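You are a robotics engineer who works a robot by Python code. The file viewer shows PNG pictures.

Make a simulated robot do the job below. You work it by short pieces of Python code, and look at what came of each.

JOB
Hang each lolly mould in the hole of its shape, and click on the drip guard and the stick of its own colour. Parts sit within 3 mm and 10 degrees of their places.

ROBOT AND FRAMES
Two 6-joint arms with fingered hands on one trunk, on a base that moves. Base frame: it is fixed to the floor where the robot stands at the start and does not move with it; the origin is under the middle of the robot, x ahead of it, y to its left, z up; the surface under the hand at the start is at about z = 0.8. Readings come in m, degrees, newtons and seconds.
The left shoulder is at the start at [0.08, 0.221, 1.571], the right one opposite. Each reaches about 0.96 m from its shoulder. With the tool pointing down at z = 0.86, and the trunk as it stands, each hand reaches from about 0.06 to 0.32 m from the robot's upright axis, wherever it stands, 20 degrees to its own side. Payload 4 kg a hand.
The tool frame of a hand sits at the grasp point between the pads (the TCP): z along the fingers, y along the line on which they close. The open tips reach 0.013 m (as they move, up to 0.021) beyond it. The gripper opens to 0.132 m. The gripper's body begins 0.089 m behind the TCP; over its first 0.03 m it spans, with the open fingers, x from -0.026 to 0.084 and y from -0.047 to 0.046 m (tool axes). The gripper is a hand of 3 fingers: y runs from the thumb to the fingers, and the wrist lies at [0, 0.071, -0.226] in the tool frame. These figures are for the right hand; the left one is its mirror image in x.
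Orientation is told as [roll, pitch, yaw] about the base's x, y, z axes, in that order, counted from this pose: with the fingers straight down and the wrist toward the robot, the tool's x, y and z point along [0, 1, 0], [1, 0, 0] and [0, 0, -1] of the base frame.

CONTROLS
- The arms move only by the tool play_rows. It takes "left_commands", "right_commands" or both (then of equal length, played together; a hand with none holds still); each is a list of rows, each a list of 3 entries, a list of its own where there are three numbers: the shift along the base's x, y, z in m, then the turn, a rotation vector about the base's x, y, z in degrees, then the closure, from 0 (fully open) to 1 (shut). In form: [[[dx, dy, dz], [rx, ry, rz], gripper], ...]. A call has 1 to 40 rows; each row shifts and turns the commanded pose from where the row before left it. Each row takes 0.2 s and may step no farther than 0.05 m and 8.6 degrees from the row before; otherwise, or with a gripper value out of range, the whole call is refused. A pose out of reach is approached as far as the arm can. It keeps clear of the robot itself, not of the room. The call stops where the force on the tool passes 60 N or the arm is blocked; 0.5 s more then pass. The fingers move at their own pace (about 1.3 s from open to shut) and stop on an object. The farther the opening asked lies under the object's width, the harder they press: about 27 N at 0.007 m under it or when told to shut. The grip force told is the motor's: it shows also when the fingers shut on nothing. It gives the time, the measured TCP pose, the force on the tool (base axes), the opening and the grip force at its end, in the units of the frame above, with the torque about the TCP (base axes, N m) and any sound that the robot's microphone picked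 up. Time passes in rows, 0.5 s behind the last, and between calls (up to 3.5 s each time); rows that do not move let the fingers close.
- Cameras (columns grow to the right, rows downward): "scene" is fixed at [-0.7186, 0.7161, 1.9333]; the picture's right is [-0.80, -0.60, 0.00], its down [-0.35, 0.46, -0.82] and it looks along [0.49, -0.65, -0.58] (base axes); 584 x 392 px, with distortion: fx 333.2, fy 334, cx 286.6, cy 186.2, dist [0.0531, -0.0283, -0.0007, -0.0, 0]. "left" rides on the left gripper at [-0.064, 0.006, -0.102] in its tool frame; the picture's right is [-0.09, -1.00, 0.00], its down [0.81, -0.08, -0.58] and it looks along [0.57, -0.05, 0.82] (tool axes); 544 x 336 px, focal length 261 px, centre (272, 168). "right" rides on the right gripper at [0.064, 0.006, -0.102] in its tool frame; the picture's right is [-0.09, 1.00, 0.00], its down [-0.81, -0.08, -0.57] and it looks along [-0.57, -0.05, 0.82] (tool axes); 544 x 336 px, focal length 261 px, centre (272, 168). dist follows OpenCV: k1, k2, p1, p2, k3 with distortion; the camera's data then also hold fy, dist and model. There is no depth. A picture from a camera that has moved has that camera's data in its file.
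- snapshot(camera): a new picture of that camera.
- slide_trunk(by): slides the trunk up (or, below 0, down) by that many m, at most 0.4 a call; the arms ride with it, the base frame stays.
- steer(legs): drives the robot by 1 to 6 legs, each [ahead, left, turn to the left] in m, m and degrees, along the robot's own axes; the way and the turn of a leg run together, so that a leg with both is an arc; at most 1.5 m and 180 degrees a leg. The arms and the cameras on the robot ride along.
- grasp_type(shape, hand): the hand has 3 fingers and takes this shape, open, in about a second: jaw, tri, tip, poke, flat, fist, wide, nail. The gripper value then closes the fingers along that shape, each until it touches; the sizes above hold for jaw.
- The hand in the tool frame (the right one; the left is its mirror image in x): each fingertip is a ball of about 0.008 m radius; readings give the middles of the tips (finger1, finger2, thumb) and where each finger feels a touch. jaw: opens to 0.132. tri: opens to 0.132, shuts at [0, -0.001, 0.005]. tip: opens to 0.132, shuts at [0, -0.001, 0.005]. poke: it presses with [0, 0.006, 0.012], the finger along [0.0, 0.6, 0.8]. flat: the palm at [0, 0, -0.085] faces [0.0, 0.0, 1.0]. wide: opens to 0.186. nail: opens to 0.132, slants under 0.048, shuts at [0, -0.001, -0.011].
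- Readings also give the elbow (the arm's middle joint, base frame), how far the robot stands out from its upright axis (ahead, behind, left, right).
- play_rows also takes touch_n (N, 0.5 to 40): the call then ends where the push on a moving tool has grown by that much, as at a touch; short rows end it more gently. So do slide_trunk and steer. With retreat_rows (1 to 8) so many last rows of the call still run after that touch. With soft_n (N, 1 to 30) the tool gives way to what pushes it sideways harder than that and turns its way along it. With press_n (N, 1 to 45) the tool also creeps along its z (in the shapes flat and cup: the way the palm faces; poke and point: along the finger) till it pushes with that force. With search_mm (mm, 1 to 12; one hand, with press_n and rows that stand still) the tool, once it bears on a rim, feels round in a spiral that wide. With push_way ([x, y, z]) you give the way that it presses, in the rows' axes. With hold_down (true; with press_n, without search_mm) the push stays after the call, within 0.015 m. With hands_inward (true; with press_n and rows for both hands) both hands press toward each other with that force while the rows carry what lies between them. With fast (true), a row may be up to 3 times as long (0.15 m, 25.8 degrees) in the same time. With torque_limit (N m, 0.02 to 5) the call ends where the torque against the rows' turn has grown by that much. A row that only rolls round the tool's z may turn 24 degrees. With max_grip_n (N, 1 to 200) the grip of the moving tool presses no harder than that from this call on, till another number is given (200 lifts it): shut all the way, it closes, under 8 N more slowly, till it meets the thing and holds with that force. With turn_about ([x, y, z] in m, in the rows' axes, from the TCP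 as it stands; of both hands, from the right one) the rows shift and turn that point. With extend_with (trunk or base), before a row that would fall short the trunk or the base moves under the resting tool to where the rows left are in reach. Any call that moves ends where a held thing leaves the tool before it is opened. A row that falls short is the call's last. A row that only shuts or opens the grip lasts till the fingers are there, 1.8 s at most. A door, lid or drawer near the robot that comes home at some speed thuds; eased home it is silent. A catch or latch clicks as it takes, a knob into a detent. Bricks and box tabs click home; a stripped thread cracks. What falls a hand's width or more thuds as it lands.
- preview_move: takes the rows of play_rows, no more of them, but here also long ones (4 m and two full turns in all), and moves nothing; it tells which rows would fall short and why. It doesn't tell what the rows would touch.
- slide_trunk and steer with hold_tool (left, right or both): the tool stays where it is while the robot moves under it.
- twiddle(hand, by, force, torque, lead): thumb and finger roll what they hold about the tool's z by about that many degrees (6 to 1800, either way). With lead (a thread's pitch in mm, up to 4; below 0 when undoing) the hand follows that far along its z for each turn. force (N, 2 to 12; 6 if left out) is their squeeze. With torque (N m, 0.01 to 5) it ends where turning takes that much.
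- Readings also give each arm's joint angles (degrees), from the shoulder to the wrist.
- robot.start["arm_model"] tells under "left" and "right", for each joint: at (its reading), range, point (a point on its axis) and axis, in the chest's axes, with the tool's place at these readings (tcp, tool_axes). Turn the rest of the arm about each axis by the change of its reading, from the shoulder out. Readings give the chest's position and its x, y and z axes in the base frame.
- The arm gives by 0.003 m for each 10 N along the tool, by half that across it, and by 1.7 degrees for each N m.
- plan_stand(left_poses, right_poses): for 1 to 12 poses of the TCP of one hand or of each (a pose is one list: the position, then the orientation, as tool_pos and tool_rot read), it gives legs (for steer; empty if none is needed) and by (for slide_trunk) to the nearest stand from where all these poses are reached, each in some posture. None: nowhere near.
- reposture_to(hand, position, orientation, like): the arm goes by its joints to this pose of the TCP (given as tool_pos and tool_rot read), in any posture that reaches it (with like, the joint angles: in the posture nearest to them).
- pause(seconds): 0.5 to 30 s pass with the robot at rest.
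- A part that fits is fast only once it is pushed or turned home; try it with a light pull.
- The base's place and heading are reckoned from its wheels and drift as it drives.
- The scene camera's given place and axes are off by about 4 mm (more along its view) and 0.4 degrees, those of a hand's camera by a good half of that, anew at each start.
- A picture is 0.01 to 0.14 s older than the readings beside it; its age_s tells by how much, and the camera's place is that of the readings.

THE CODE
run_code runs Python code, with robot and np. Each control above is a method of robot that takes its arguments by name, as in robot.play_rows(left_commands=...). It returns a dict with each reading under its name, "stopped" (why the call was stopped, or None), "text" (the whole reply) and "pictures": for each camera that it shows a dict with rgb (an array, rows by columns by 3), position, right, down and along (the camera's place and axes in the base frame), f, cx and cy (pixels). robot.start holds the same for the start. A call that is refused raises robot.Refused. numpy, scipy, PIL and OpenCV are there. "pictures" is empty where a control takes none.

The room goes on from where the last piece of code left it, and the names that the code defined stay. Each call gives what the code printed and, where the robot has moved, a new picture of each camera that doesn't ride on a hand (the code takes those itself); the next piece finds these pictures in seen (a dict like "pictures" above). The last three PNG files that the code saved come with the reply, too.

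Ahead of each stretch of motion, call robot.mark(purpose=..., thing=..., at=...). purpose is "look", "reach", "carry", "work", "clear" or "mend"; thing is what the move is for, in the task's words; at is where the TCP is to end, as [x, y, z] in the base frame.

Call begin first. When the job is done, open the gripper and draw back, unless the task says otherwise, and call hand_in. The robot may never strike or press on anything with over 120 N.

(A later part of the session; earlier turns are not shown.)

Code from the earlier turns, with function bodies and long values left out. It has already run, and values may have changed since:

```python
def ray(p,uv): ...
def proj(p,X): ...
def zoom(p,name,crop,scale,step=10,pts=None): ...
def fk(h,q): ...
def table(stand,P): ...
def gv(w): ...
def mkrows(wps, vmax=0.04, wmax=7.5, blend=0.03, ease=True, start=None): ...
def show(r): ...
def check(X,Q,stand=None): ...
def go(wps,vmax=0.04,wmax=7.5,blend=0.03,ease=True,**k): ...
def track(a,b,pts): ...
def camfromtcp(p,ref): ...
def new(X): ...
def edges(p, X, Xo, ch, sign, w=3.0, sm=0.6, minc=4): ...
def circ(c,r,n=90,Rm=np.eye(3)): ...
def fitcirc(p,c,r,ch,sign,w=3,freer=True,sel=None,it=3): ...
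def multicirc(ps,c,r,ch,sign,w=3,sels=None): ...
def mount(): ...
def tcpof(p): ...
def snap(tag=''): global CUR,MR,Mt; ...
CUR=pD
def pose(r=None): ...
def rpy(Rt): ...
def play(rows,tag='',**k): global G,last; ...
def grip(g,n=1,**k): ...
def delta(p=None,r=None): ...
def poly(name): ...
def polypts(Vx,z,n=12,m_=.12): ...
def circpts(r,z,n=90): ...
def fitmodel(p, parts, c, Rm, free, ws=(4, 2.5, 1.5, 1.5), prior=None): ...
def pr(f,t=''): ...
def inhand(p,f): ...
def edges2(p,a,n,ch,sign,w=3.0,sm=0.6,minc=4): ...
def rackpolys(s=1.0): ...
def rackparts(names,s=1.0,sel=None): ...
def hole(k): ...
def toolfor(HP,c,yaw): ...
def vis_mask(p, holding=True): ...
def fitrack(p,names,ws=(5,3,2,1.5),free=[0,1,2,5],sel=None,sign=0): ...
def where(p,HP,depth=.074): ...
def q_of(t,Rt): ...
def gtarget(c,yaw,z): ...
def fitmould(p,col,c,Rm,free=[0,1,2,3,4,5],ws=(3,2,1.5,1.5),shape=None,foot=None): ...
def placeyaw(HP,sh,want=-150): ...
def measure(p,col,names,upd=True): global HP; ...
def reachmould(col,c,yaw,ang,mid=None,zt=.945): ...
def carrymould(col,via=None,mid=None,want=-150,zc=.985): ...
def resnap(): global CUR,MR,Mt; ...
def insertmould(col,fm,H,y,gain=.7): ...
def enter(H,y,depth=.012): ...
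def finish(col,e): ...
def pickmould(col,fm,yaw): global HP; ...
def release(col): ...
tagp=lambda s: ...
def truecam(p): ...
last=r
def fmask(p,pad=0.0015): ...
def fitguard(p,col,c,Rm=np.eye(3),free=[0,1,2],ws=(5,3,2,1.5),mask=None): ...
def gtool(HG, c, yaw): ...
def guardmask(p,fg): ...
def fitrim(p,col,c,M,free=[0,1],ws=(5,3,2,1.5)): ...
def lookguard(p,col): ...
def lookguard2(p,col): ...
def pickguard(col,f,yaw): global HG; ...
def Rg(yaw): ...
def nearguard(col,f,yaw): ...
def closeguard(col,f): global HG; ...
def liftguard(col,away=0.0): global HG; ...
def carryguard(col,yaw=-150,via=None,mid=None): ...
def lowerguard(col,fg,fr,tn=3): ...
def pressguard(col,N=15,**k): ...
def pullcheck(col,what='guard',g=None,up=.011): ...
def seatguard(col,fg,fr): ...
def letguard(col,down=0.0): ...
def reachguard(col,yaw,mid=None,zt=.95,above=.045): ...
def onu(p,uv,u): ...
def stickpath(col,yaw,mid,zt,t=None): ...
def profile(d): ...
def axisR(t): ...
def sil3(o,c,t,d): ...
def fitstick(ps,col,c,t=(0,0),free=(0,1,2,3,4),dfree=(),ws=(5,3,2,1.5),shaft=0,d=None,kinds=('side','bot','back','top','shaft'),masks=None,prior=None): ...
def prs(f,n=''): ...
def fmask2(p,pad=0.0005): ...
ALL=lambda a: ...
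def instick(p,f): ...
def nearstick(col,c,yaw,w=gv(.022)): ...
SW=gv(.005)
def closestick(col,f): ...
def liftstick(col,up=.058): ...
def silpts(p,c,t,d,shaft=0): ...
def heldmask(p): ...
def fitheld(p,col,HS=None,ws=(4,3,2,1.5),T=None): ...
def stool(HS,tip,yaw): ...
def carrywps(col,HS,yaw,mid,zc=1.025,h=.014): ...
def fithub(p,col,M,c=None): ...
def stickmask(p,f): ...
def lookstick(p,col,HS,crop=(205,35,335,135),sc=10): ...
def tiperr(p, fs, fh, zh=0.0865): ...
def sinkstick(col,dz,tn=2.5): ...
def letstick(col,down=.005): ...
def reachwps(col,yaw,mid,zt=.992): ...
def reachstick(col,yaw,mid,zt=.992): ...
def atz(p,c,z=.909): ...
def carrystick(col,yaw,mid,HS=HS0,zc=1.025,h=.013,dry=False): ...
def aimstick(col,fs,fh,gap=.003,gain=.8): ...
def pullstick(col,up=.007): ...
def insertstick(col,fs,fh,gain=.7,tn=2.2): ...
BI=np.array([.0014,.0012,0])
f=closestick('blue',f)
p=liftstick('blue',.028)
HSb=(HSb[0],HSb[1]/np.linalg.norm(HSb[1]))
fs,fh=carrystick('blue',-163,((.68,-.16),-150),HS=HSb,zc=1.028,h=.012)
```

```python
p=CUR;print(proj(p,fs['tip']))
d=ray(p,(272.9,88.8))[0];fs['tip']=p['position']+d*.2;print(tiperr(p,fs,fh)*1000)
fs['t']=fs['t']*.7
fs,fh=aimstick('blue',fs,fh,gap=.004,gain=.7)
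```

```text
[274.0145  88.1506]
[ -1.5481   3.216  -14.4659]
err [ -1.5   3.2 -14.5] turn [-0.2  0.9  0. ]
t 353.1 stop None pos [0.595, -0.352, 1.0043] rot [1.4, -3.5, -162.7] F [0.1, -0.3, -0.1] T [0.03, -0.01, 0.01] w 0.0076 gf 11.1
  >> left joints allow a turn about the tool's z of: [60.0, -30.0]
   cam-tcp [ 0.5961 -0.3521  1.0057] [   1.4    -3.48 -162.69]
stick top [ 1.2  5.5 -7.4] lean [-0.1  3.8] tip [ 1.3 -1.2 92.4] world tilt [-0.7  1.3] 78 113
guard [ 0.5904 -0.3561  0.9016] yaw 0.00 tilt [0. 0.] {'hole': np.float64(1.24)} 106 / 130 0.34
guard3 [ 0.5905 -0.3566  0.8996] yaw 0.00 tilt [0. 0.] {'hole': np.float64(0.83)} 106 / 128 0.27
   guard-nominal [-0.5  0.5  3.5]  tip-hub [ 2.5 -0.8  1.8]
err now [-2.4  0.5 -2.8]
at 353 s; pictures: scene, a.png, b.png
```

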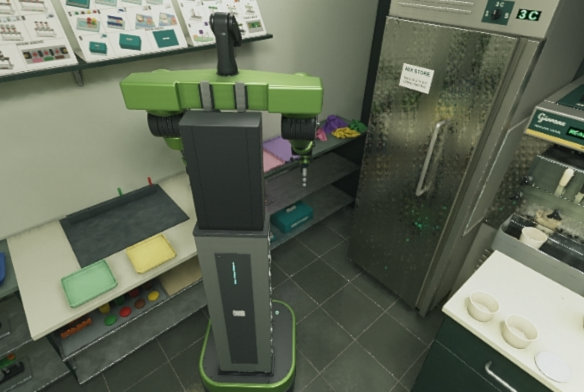

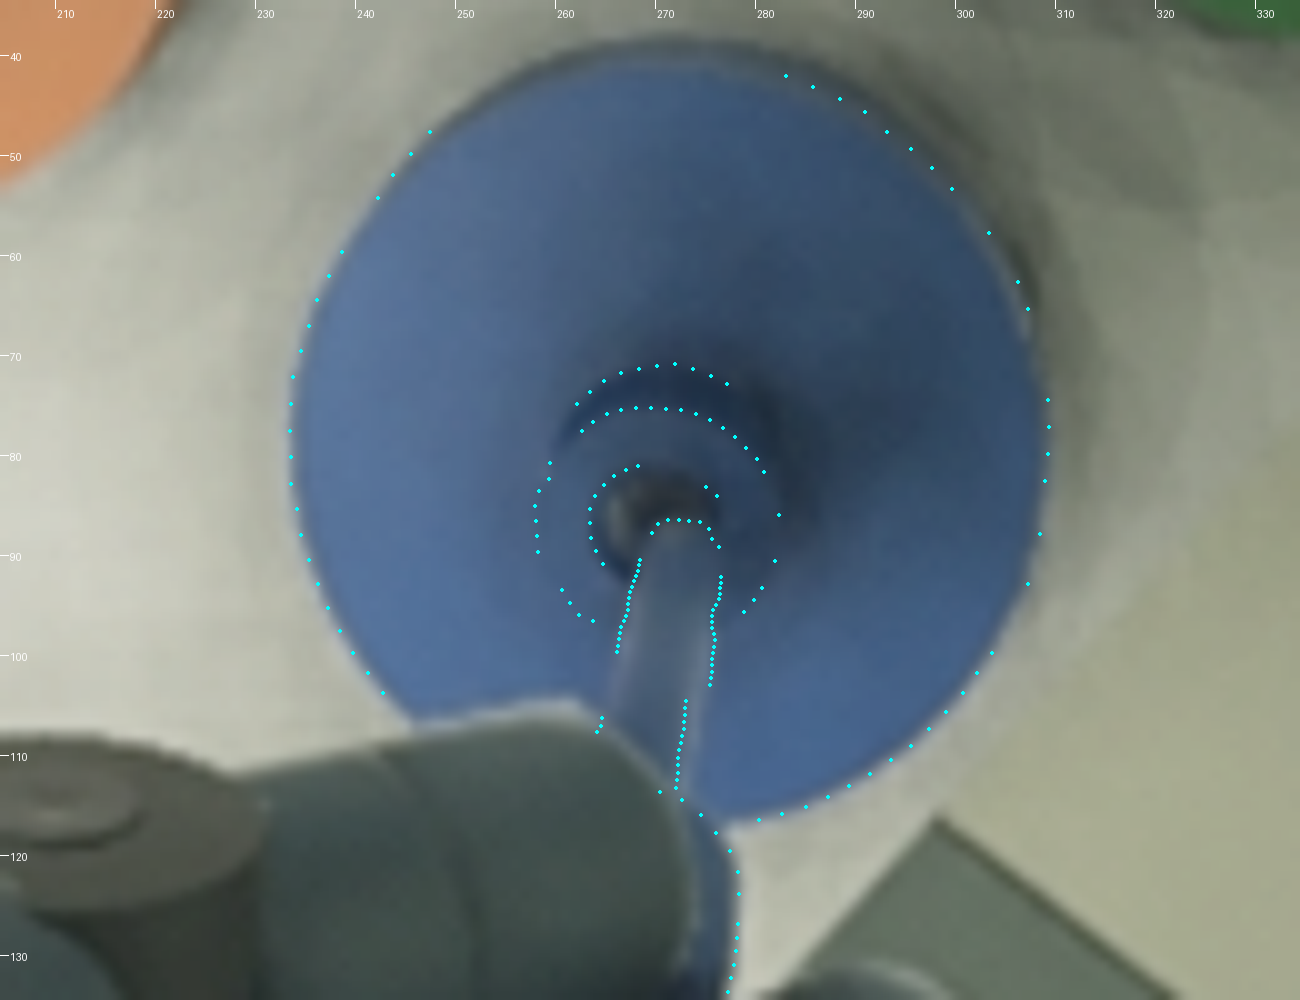

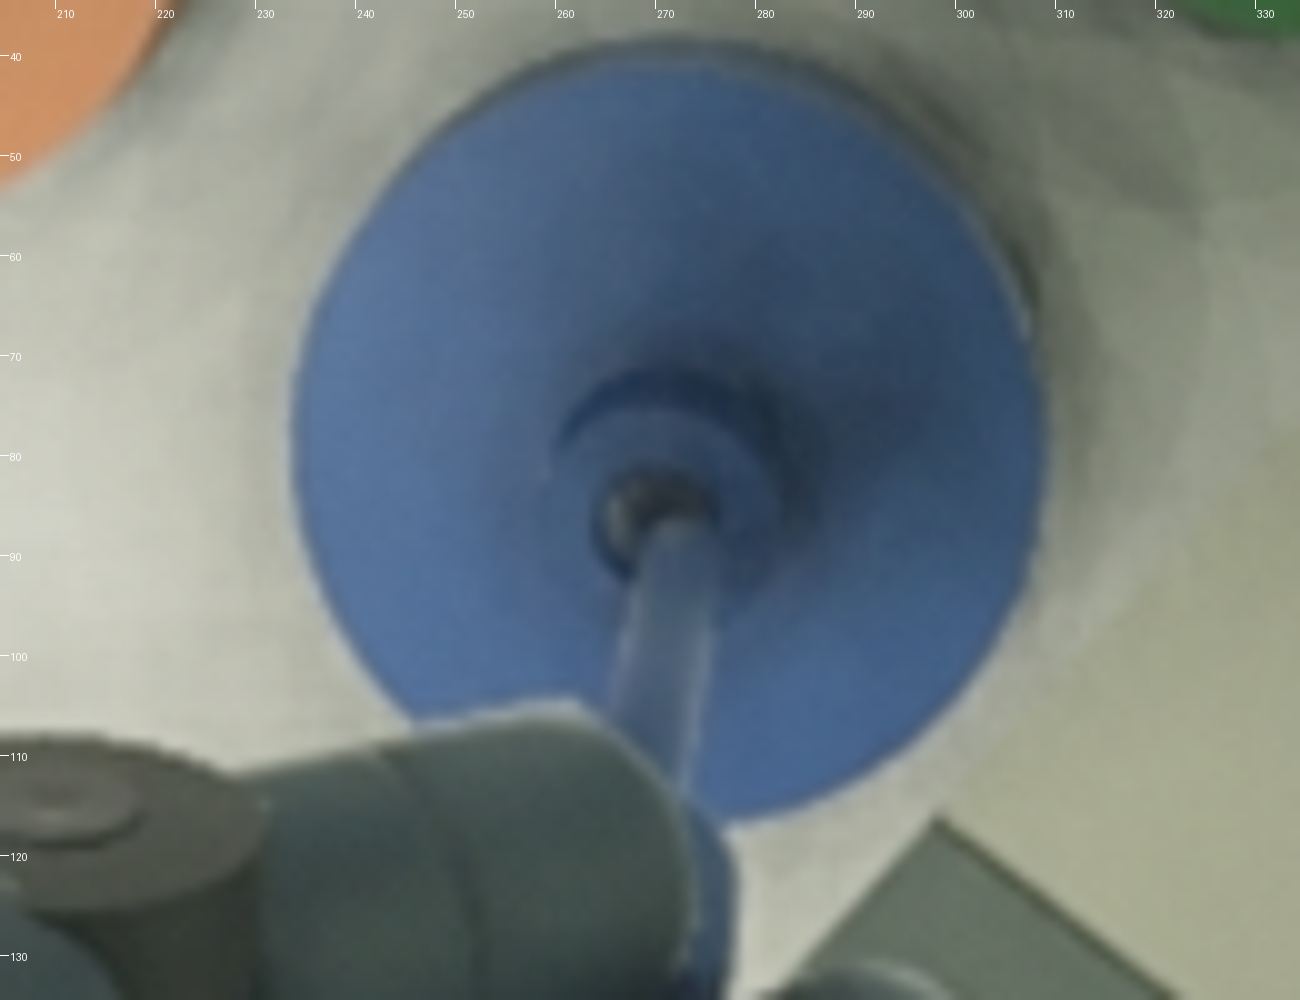

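```python
def insertstick2(col,d,tn=2.2):
    z0=pose()[0][2];rest=z0-.008-.939;n2=int(np.ceil(rest/.005))
    rows=[[[d[0],d[1],0],[0,0,0],SW]]+[[[0,0,-.002],[0,0,0],SW]]*4+[[[0,0,-rest/n2],[0,0,0],SW]]*n2
    p=play(rows,touch_n=tn,tag='stick down '+col);print(last['left_fingertips'],last.get('left_touch'))
    q=dict(p);q['rgb']=(255*(p['rgb']/255.)**.75).astype(np.uint8);zoom(q,'a.png',(195,45,345,195),8,10);return p
p=insertstick2('blue',(-.0019,.0006))
if 'snap' in last['text']: pullstick('blue')
```

```text
t 357.2 stop stopped in row 17 (left hand): the force on the tool changed by as much as was asked; the commanded pose now lies on the row's line, as far along as the tool got pos [0.593, -0.3542, 0.9442] rot [1.4, -3.5, -162.7] F [0.2, -0.9, 1.1] T [-0.04, -0.02, 0.0] w 0.0064 gf 8.1
  >> left joints allow a turn about the tool's z of: [60.0, -40.0] | heard: snap | stopped in row 17 (left hand): the force on the tool changed by as much as was asked; the commanded pose now lies on the row's line, as far along as the tool got
   cam-tcp [ 0.5935 -0.3529  0.9444] [   1.38   -3.51 -162.75]
[[-0.0117, 0.0072, 0.0033], [0.0113, 0.0095, 0.005], [-0.0007, -0.0107, 0.0034]] [[-0.0051, 0.005, 0.0033], [0.008, 0.0067, 0.0041], [0.0009, -0.0044, 0.0029]]
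t 358.5 stop None pos [0.5931, -0.3521, 0.9515] rot [1.3, -3.4, -162.7] F [1.0, -1.0, -0.6] T [0.04, -0.01, 0.0] w 0.0047 gf 0.9
  >> left joints allow a turn about the tool's z of: [60.0, -40.0]
   cam-tcp [ 0.594  -0.352   0.9506] [   1.39   -3.38 -162.78]
rose [0.5657 0.8391 6.2066]
at 358 s; pictures: scene, a.png, b.png
```

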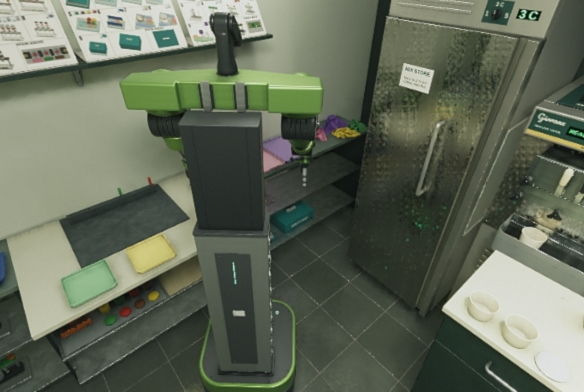

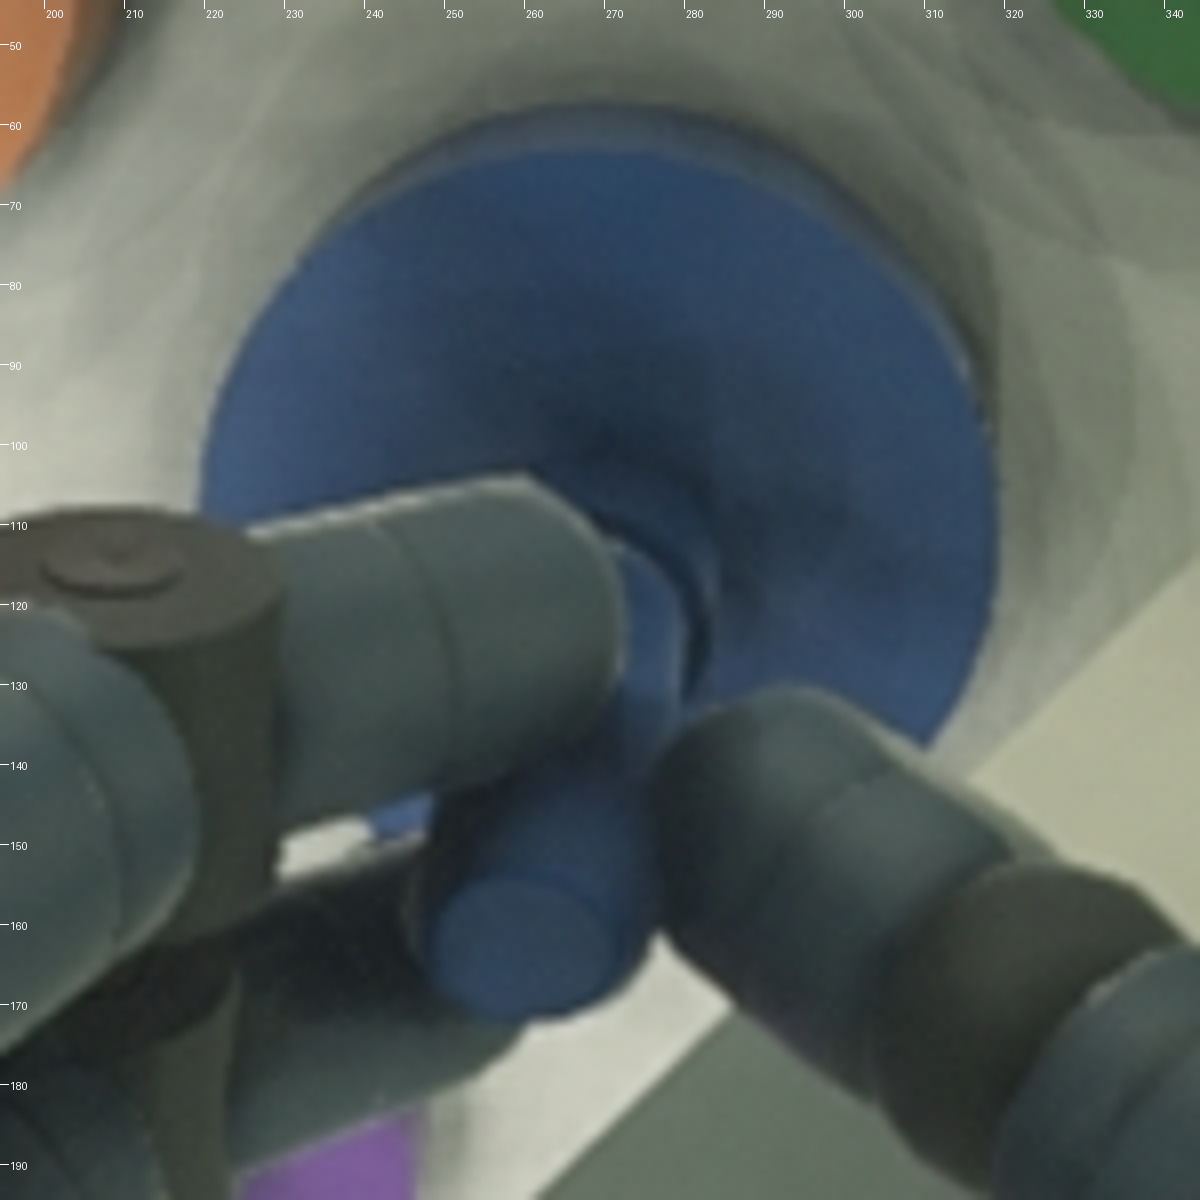

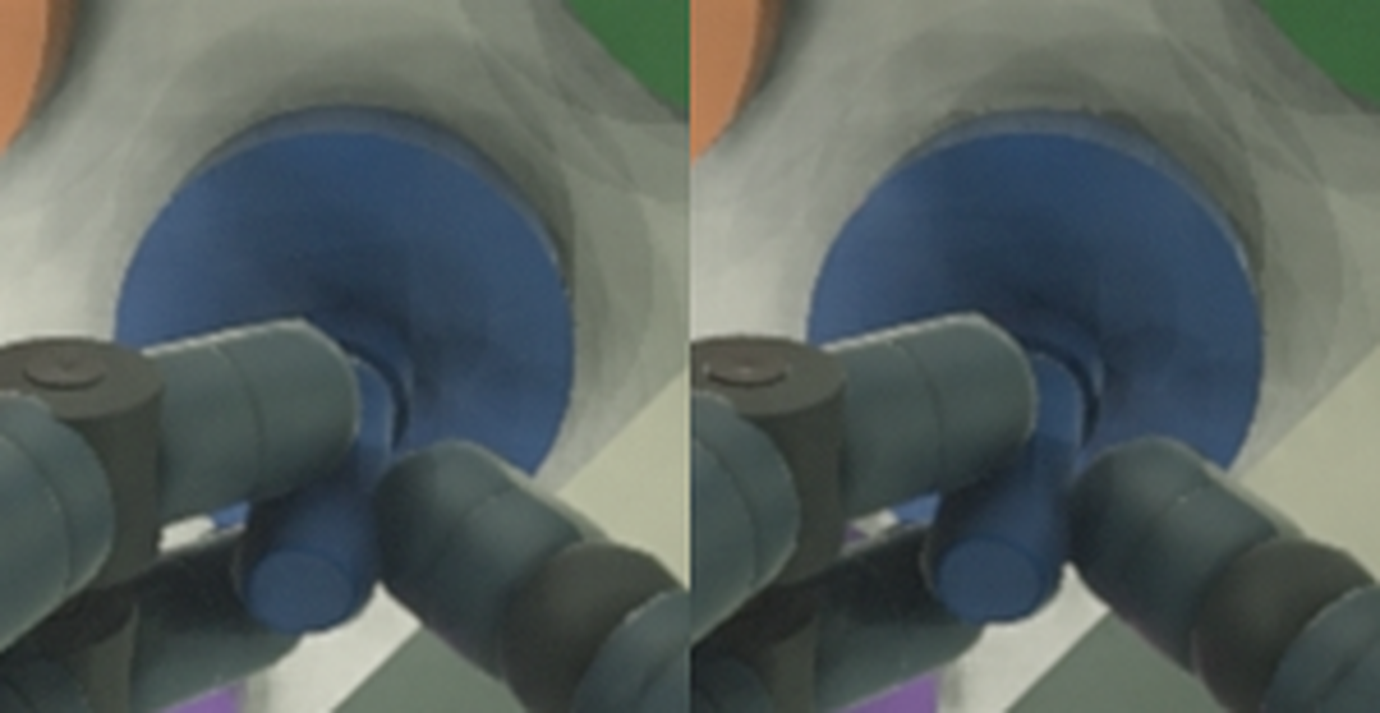

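```python
wps,_=reachwps('red',-122,((.68,-.21),-145));rows,X,Q=mkrows(wps,blend=.016);print(check(X,Q));assert check(X,Q)>3
letstick('blue',.0055)
f=reachstick('red',-122,((.68,-.21),-145))
```

```text
15.424822076525643
t 360.1 stop None pos [0.5936, -0.3519, 0.9472] rot [1.3, -3.4, -162.7] F [0.8, 0.5, 0.2] T [0.01, -0.02, 0.02] w 0.0279 gf 0.0
  >> left joints allow a turn about the tool's z of: [60.0, -40.0]
   cam-tcp [ 0.5936 -0.3517  0.9469] [   1.35   -3.43 -162.67]
None
margin 15.401907928387445 12
t 363.7 stop None pos [0.7754, -0.0715, 0.9377] rot [0.1, -0.3, -122.2] F [-0.1, -0.9, -0.6] T [-0.05, -0.02, 0.02] w 0.0282 gf 0.1
  >> left joints allow a turn about the tool's z of: [60.0, -40.0]
   cam-tcp [ 0.7746 -0.0721  0.9369] [   0.04   -0.39 -122.14]
 [ 0.7734 -0.0753  0.9116] [0.7666 0.1274 0.9116] tilt [0. 0.] {'r': 7.0, 'rt': 5.2, 'ch': 3.0, 'L': 40.0, 'rs': 3.0, 'rtip': 3.0, 'T': 100.0} 89 92 0.14
in hand [0.0007 0.0032 0.0253]
at 364 s; pictures: scene, b.png, a.png
```

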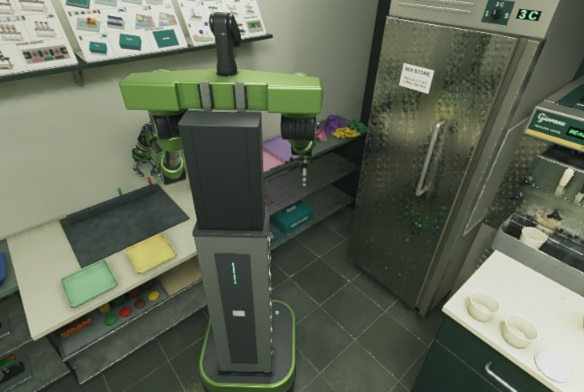

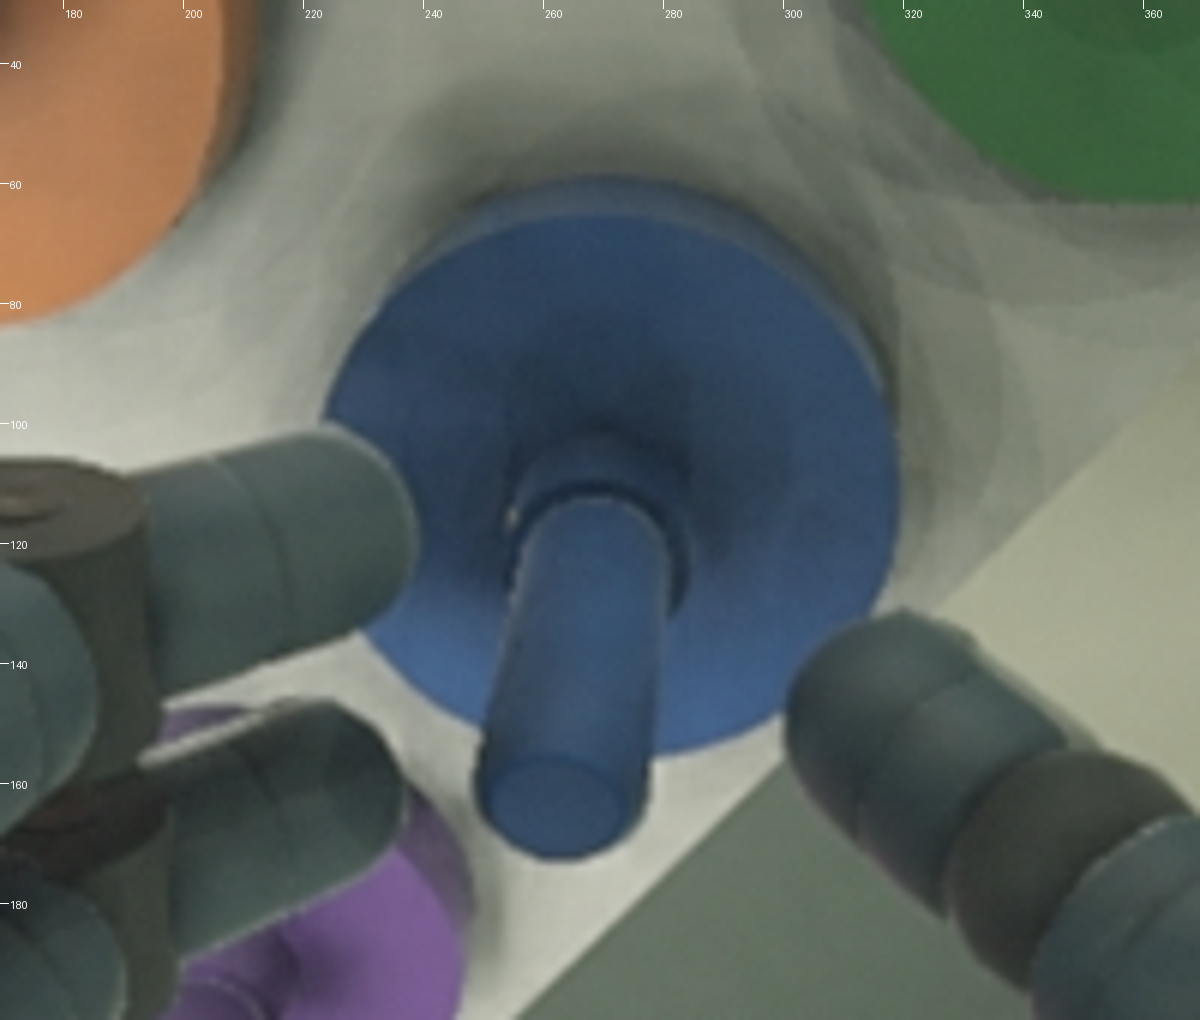

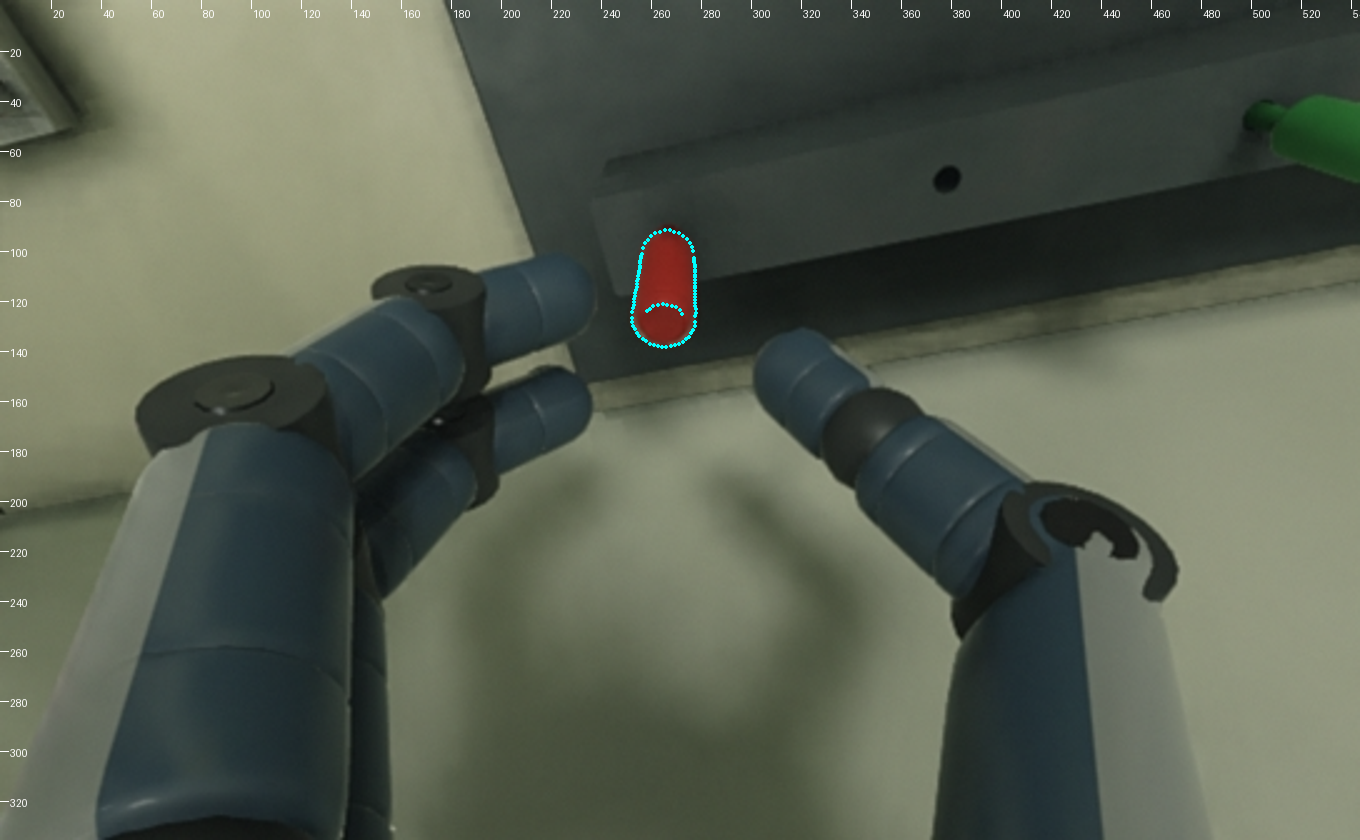

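```python
f=nearstick('red',atz(CUR,f['c'],.910)+BI*.6,-122)
f=closestick('red',f)
```

```text
t 365.1 stop None pos [0.7784, -0.0743, 0.8998] rot [0.2, 0.2, -122.1] F [-0.2, 0.2, -0.8] T [0.02, 0.02, 0.01] w 0.0213 gf 0.2
  >> left joints allow a turn about the tool's z of: [70.0, -50.0]
   cam-tcp [ 0.7795 -0.0754  0.9004] [   0.25    0.12 -122.06]
 [ 0.7755 -0.0763  0.9092] [0.7688 0.127  0.9092] tilt [0. 0.] {'r': 7.0, 'rt': 5.2, 'ch': 3.0, 'L': 40.0, 'rs': 3.0, 'rtip': 3.0, 'T': 100.0} 80 91 0.23
in hand [-0.0029  0.0028 -0.0089] [[-0.0116, 0.0177, 0.005], [0.0118, 0.0175, 0.0055], [0.0, -0.0187, 0.0035]] None
t 366.8 stop None pos [0.7789, -0.0741, 0.8997] rot [0.3, 0.1, -122.3] F [-1.1, 0.4, 0.3] T [-0.07, 0.01, -0.01] w 0.0092 gf 11.8
  >> left joints allow a turn about the tool's z of: [60.0, -50.0]
   cam-tcp [ 0.7779 -0.0745  0.9009] [   0.21    0.08 -122.17]
 [ 0.7745 -0.0774  0.9101] [0.7681 0.1257 0.9101] tilt [0. 0.] {'r': 7.0, 'rt': 5.2, 'ch': 3.0, 'L': 40.0, 'rs': 3.0, 'rtip': 3.0, 'T': 100.0} 23 29 0.21
in hand [-0.0014  0.0042 -0.0092] [[-0.0119, 0.01, 0.0039], [0.012, 0.0102, 0.0045], [-0.0002, -0.0101, 0.0024]] [[-0.0063, 0.0064, 0.0043], [0.0058, 0.0076, 0.0043], [0.001, -0.0027, 0.0017]]
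at 367 s; pictures: scene, a.png
```

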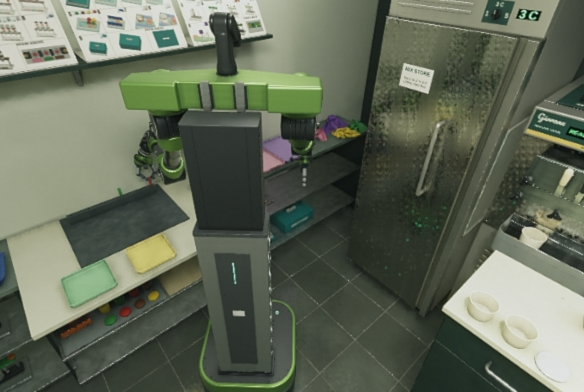

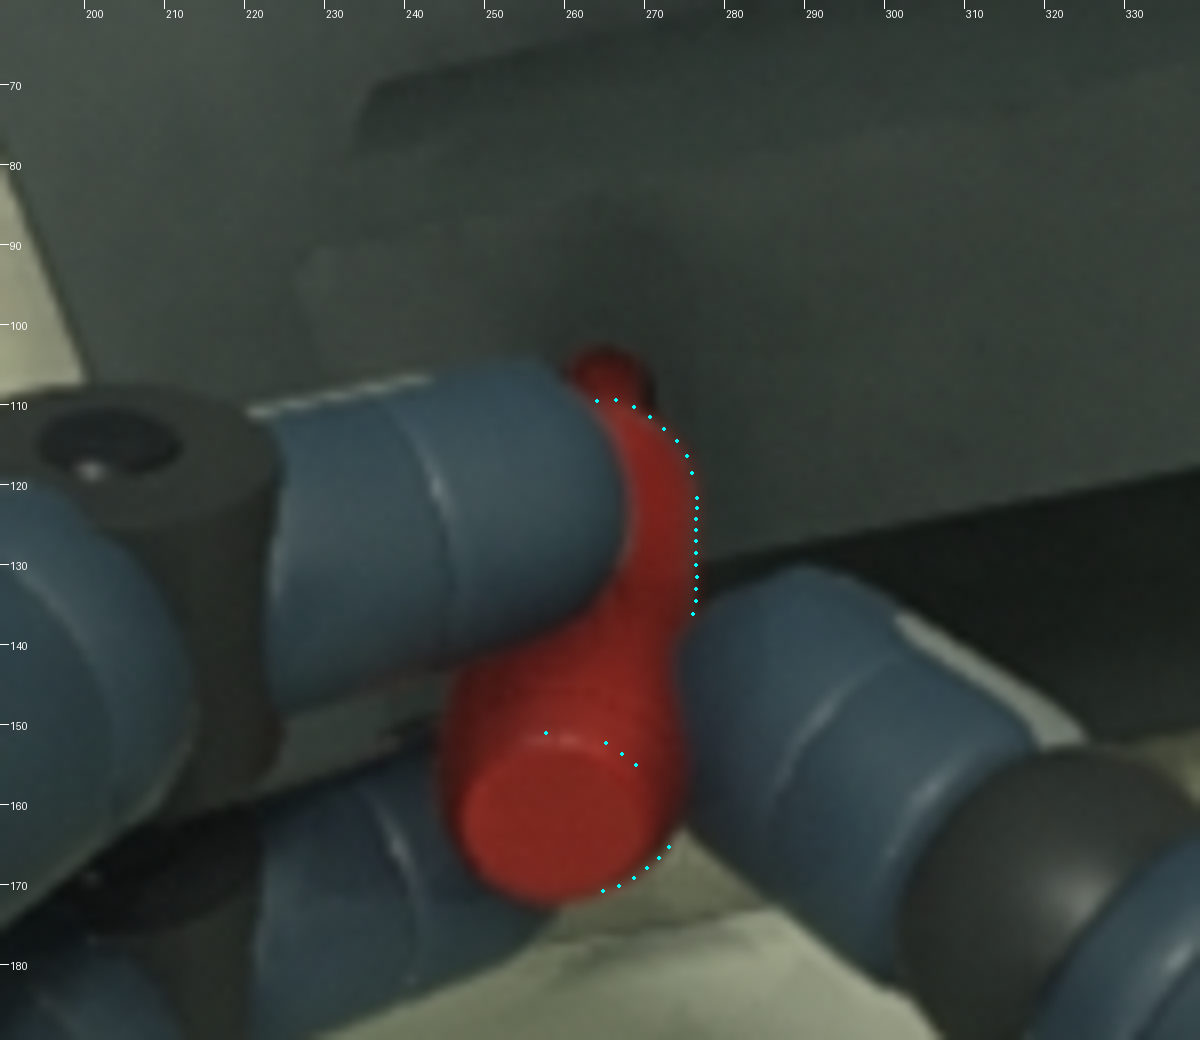

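```python
HSr=(np.array([-.0005,.0052,-.0085]),np.array([np.radians(1.0),np.radians(3.4),-1]));HSr=(HSr[0],HSr[1]/np.linalg.norm(HSr[1]))
for yaw in (-165,-175): carrystick('red',yaw,((.645,-.158),-155),HS=HSr,zc=1.028,h=.012,dry=True)
fs,fh=carrystick('red',-174,((.645,-.158),-155),HS=HSr,zc=1.028,h=.012);print(tiperr(CUR,fs,fh)*1000)
```

```text
margin 8.255647305670138 15
margin 11.555367303856187 15
margin 11.30785348722813 15
t 371.0 stop None pos [0.5401, -0.2566, 1.014] rot [0.8, -3.4, -173.8] F [-0.4, -0.4, 0.9] T [-0.01, -0.02, 0.02] w 0.0088 gf 11.8
  >> left joints allow a turn about the tool's z of: [40.0, -20.0]
   cam-tcp [ 0.5406 -0.2558  1.015 ] [   0.73   -3.45 -174.  ]
[[-0.0119, 0.01, 0.0039], [0.012, 0.0102, 0.0045], [-0.0005, -0.009, 0.0016]] [[-0.0063, 0.006, 0.0041], [0.0071, 0.0064, 0.0034], [0.0006, -0.0032, 0.0024]]
stick top [ 1.9  6.3 -5.8] lean [0.9 5.2] tip [ 0.3 -2.8 93.7] world tilt [-1.7 -0.4] 83 104
guard [ 0.5353 -0.2587  0.9016] yaw 0.00 tilt [0. 0.] {'hole': np.float64(0.57)} 84 / 125 0.28
guard3 [ 0.5354 -0.2596  0.8983] yaw 0.00 tilt [0. 0.] {'hole': np.float64(0.42)} 120 / 130 0.21
   guard-nominal [-0.4  2.3  3.5]  tip-hub [2.6 1.1 9.7]
[ -2.5661  -1.9084 -11.9354]
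at 371 s; pictures: scene, a.png, b.png
```

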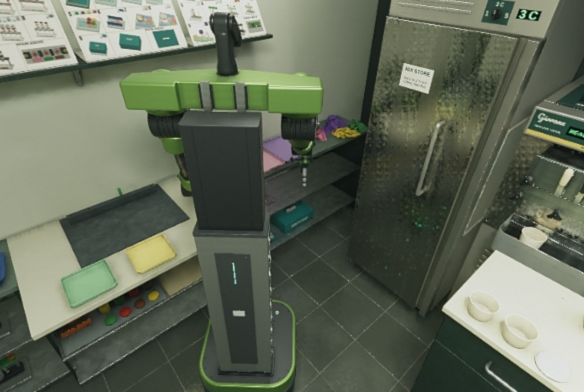

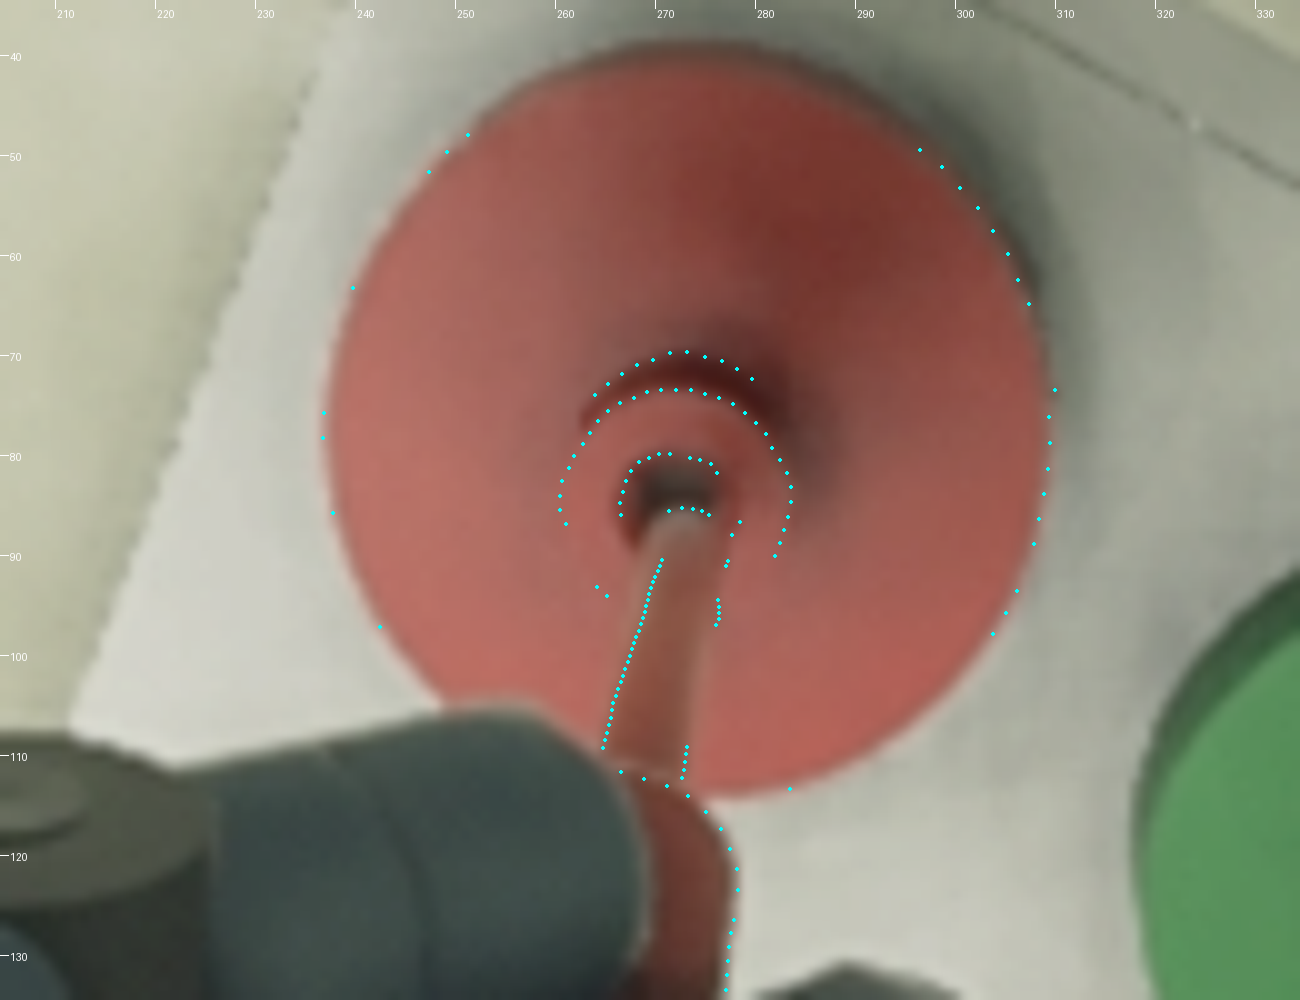

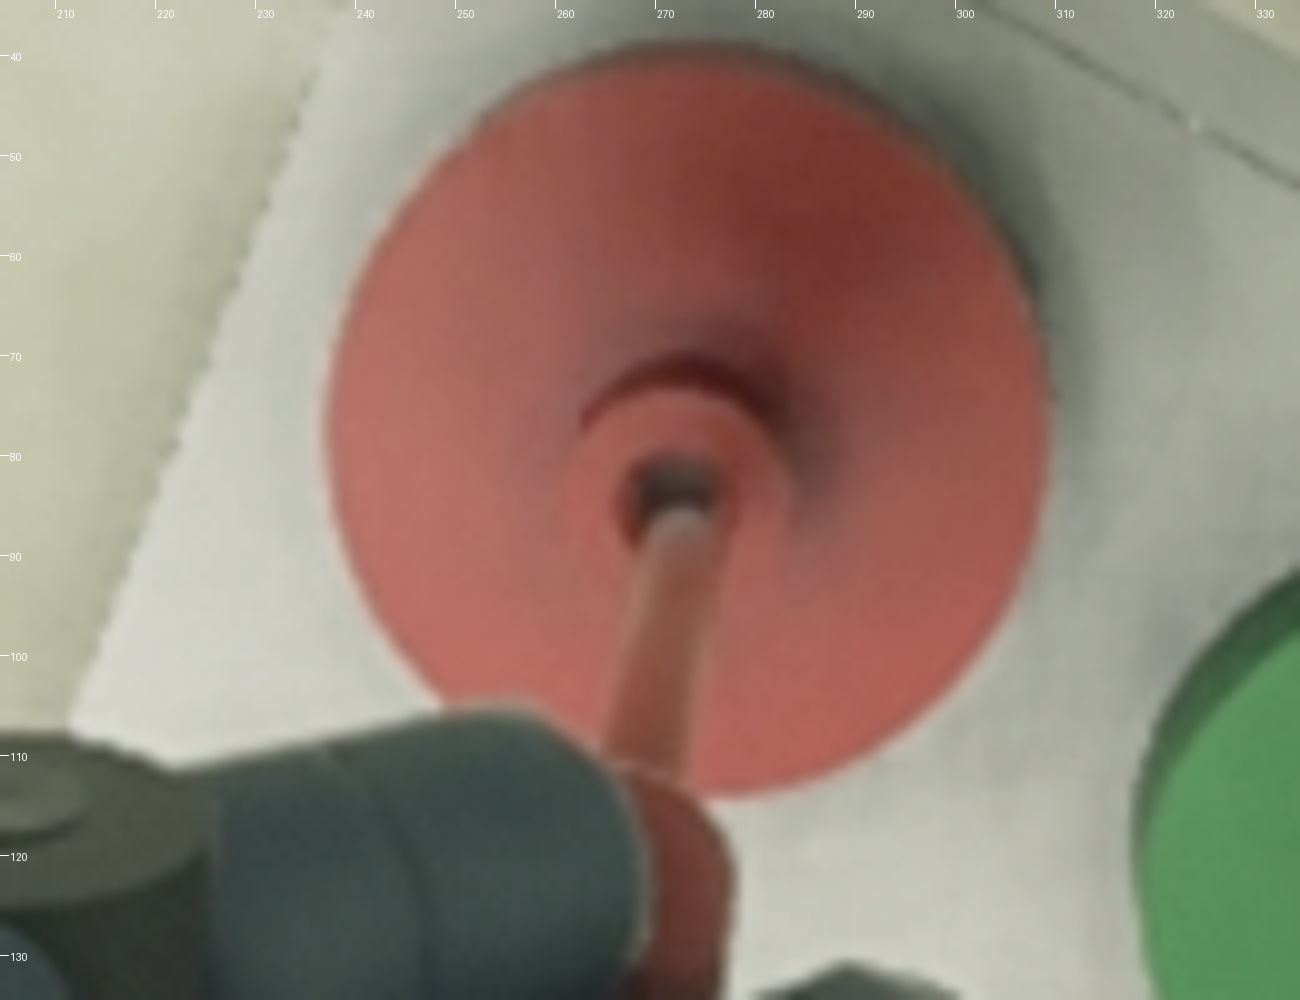

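```python
p=CUR;print(proj(p,fs['tip']),proj(p,fh['c']+[0,0,.01]))
d=ray(p,(272.8,89.2))[0];fs['tip']=p['position']+d*.2;e=tiperr(p,fs,fh);print(e*1000)
assert np.linalg.norm(e[:2])<.002
p=insertstick('red',fs,fh,gain=.8)
if 'snap' in last['text']: pullstick('red')
```

```text
[274.938   88.5475] [272.0442  85.1416]
[ -1.0877  -1.0988 -12.0374]
t 375.4 stop stopped in row 18 (left hand): the force on the tool changed by as much as was asked; the commanded pose now lies on the row's line, as far along as the tool got pos [0.5388, -0.2599, 0.9446] rot [0.8, -3.5, -173.9] F [0.2, -0.8, 1.1] T [-0.01, 0.01, 0.02] w 0.0088 gf 12.0
  >> left joints allow a turn about the tool's z of: [40.0, -40.0] | heard: snap | stopped in row 18 (left hand): the force on the tool changed by as much as was asked; the commanded pose now lies on the row's line, as far along as the tool got
   cam-tcp [ 0.5383 -0.2581  0.9443] [   0.82   -3.48 -173.9 ]
[[-0.0116, 0.0076, 0.0035], [0.012, 0.0102, 0.0045], [-0.0005, -0.009, 0.0016]] [[-0.0064, 0.0063, 0.0034], [0.0073, 0.0065, 0.0045], [0.0006, -0.0025, 0.0016]]
t 376.3 stop None pos [0.5386, -0.2603, 0.9502] rot [0.8, -3.5, -173.9] F [-0.6, -0.1, 0.0] T [-0.01, 0.01, -0.02] w 0.0087 gf 12.1
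  >> left joints allow a turn about the tool's z of: [40.0, -40.0]
   cam-tcp [ 0.5401 -0.2596  0.9489] [   0.81   -3.37 -173.87]
rose [ 1.8212 -1.458   4.5868]
at 376 s; pictures: scene, a.png, b.png
```

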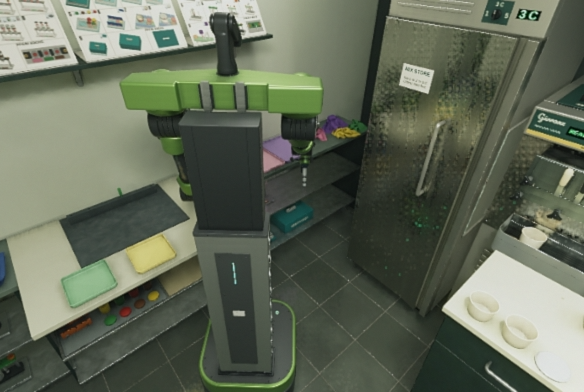

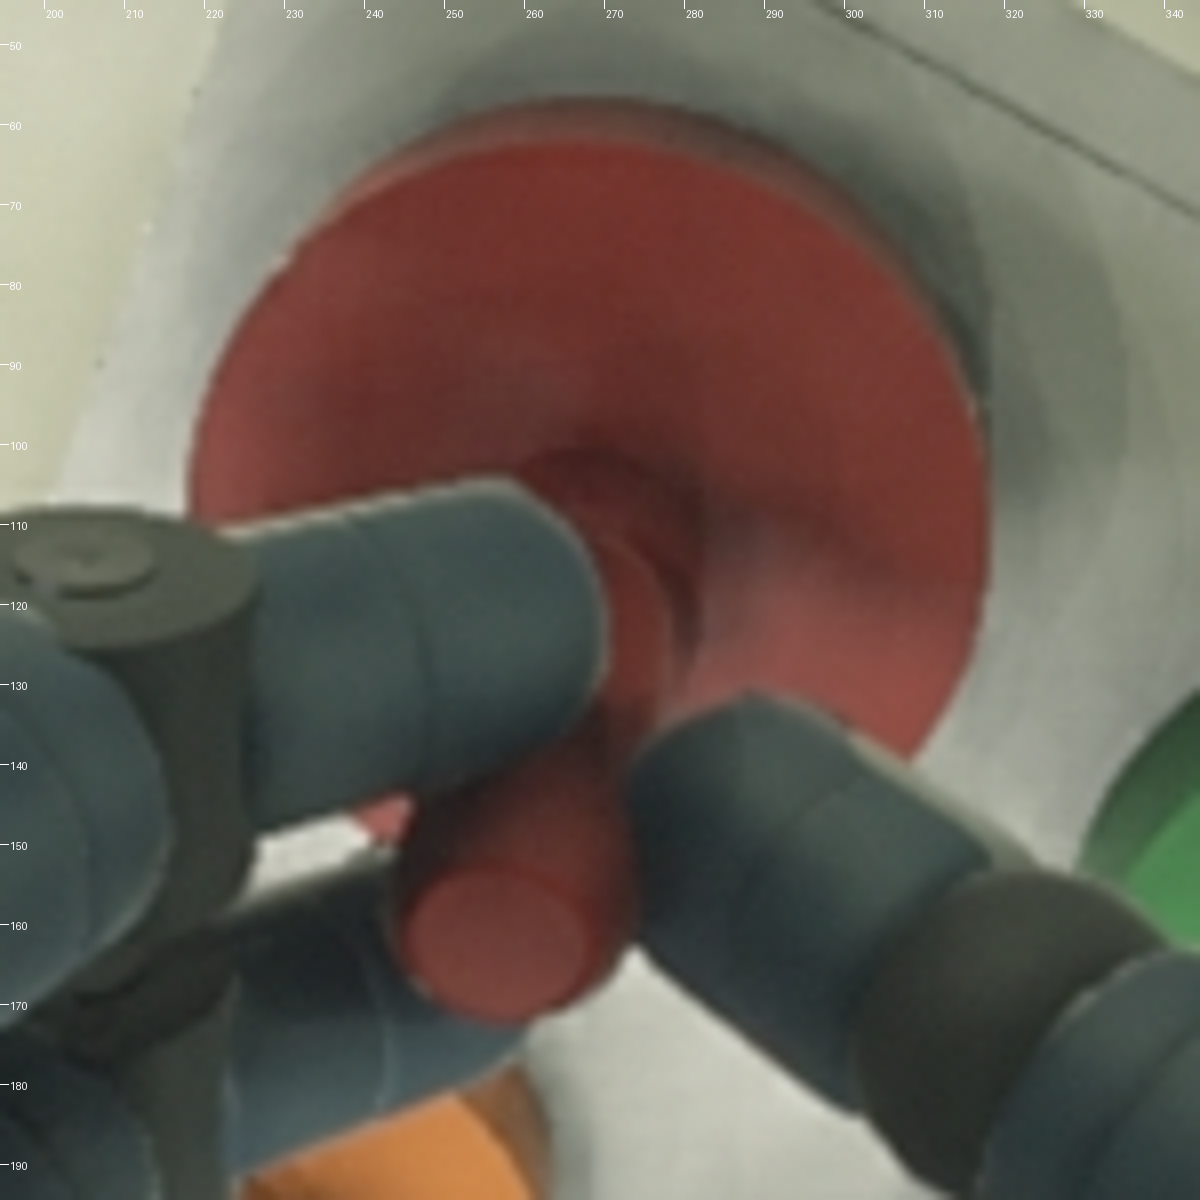

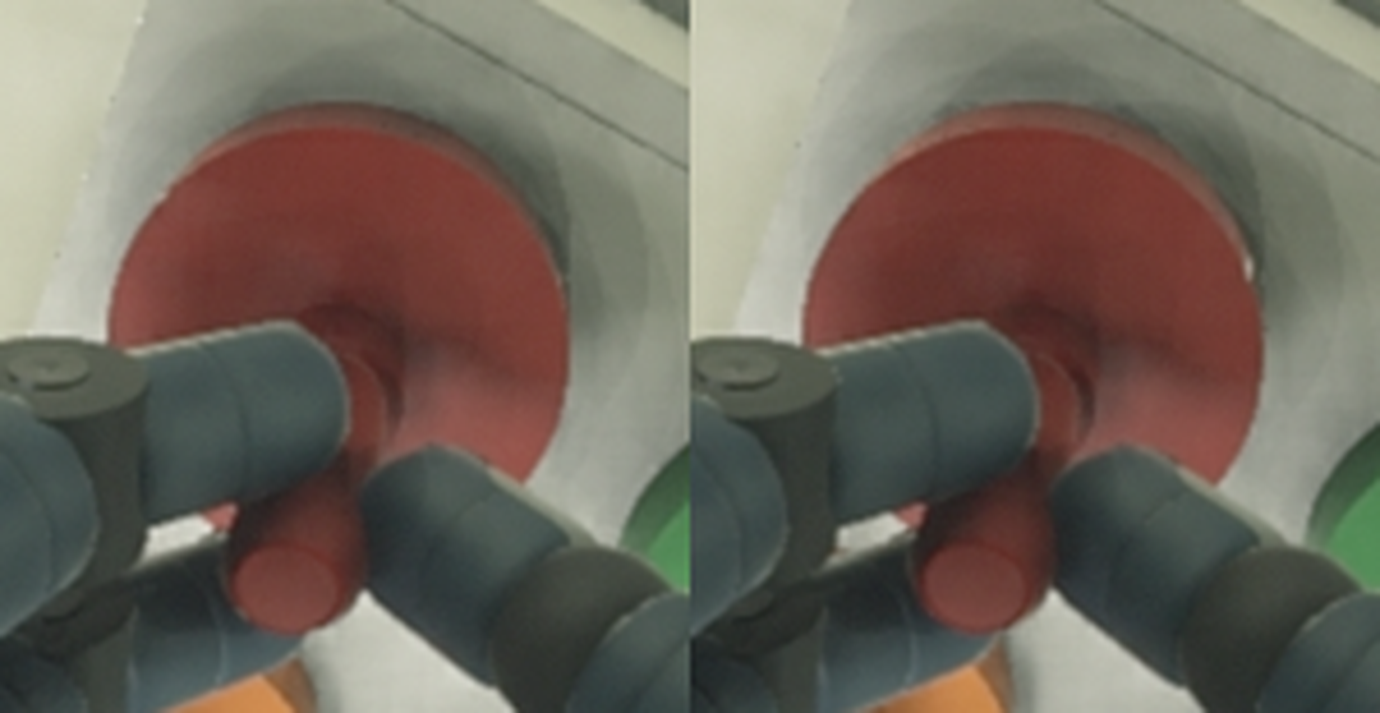

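```python
wps,_=reachwps('green',-118,((.675,-.09),-148));rows,X,Q=mkrows(wps,blend=.016);print(check(X,Q));assert check(X,Q)>3
letstick('red',.0055)
f=reachstick('green',-118,((.675,-.09),-148))
```

```text
16.481765434951967
t 377.7 stop None pos [0.5391, -0.2601, 0.9474] rot [0.7, -3.3, -173.9] F [-1.3, -0.3, 0.5] T [-0.02, 0.0, -0.01] w 0.0292 gf 0.1
  >> left joints allow a turn about the tool's z of: [40.0, -40.0]
   cam-tcp [ 0.5391 -0.2601  0.9474] [   0.8    -3.3  -173.85]
None
margin 16.431115291331437 15
t 381.9 stop None pos [0.819, 0.0772, 0.9339] rot [0.0, 0.0, -117.9] F [0.9, -0.2, -0.6] T [0.0, 0.02, -0.02] w 0.0295 gf 0.1
  >> left joints allow a turn about the tool's z of: [50.0, -50.0]
   cam-tcp [0.8176 0.0763 0.9355] [  -0.28   -0.04 -117.94]
 [0.8124 0.0743 0.9107] [0.7655 0.2821 0.9107] tilt [0. 0.] {'r': 7.0, 'rt': 5.2, 'ch': 3.0, 'L': 40.0, 'rs': 3.0, 'rtip': 3.0, 'T': 100.0} 92 94 0.22
in hand [-0.0035  0.0041  0.0249]
at 382 s; pictures: scene, b.png, a.png
```

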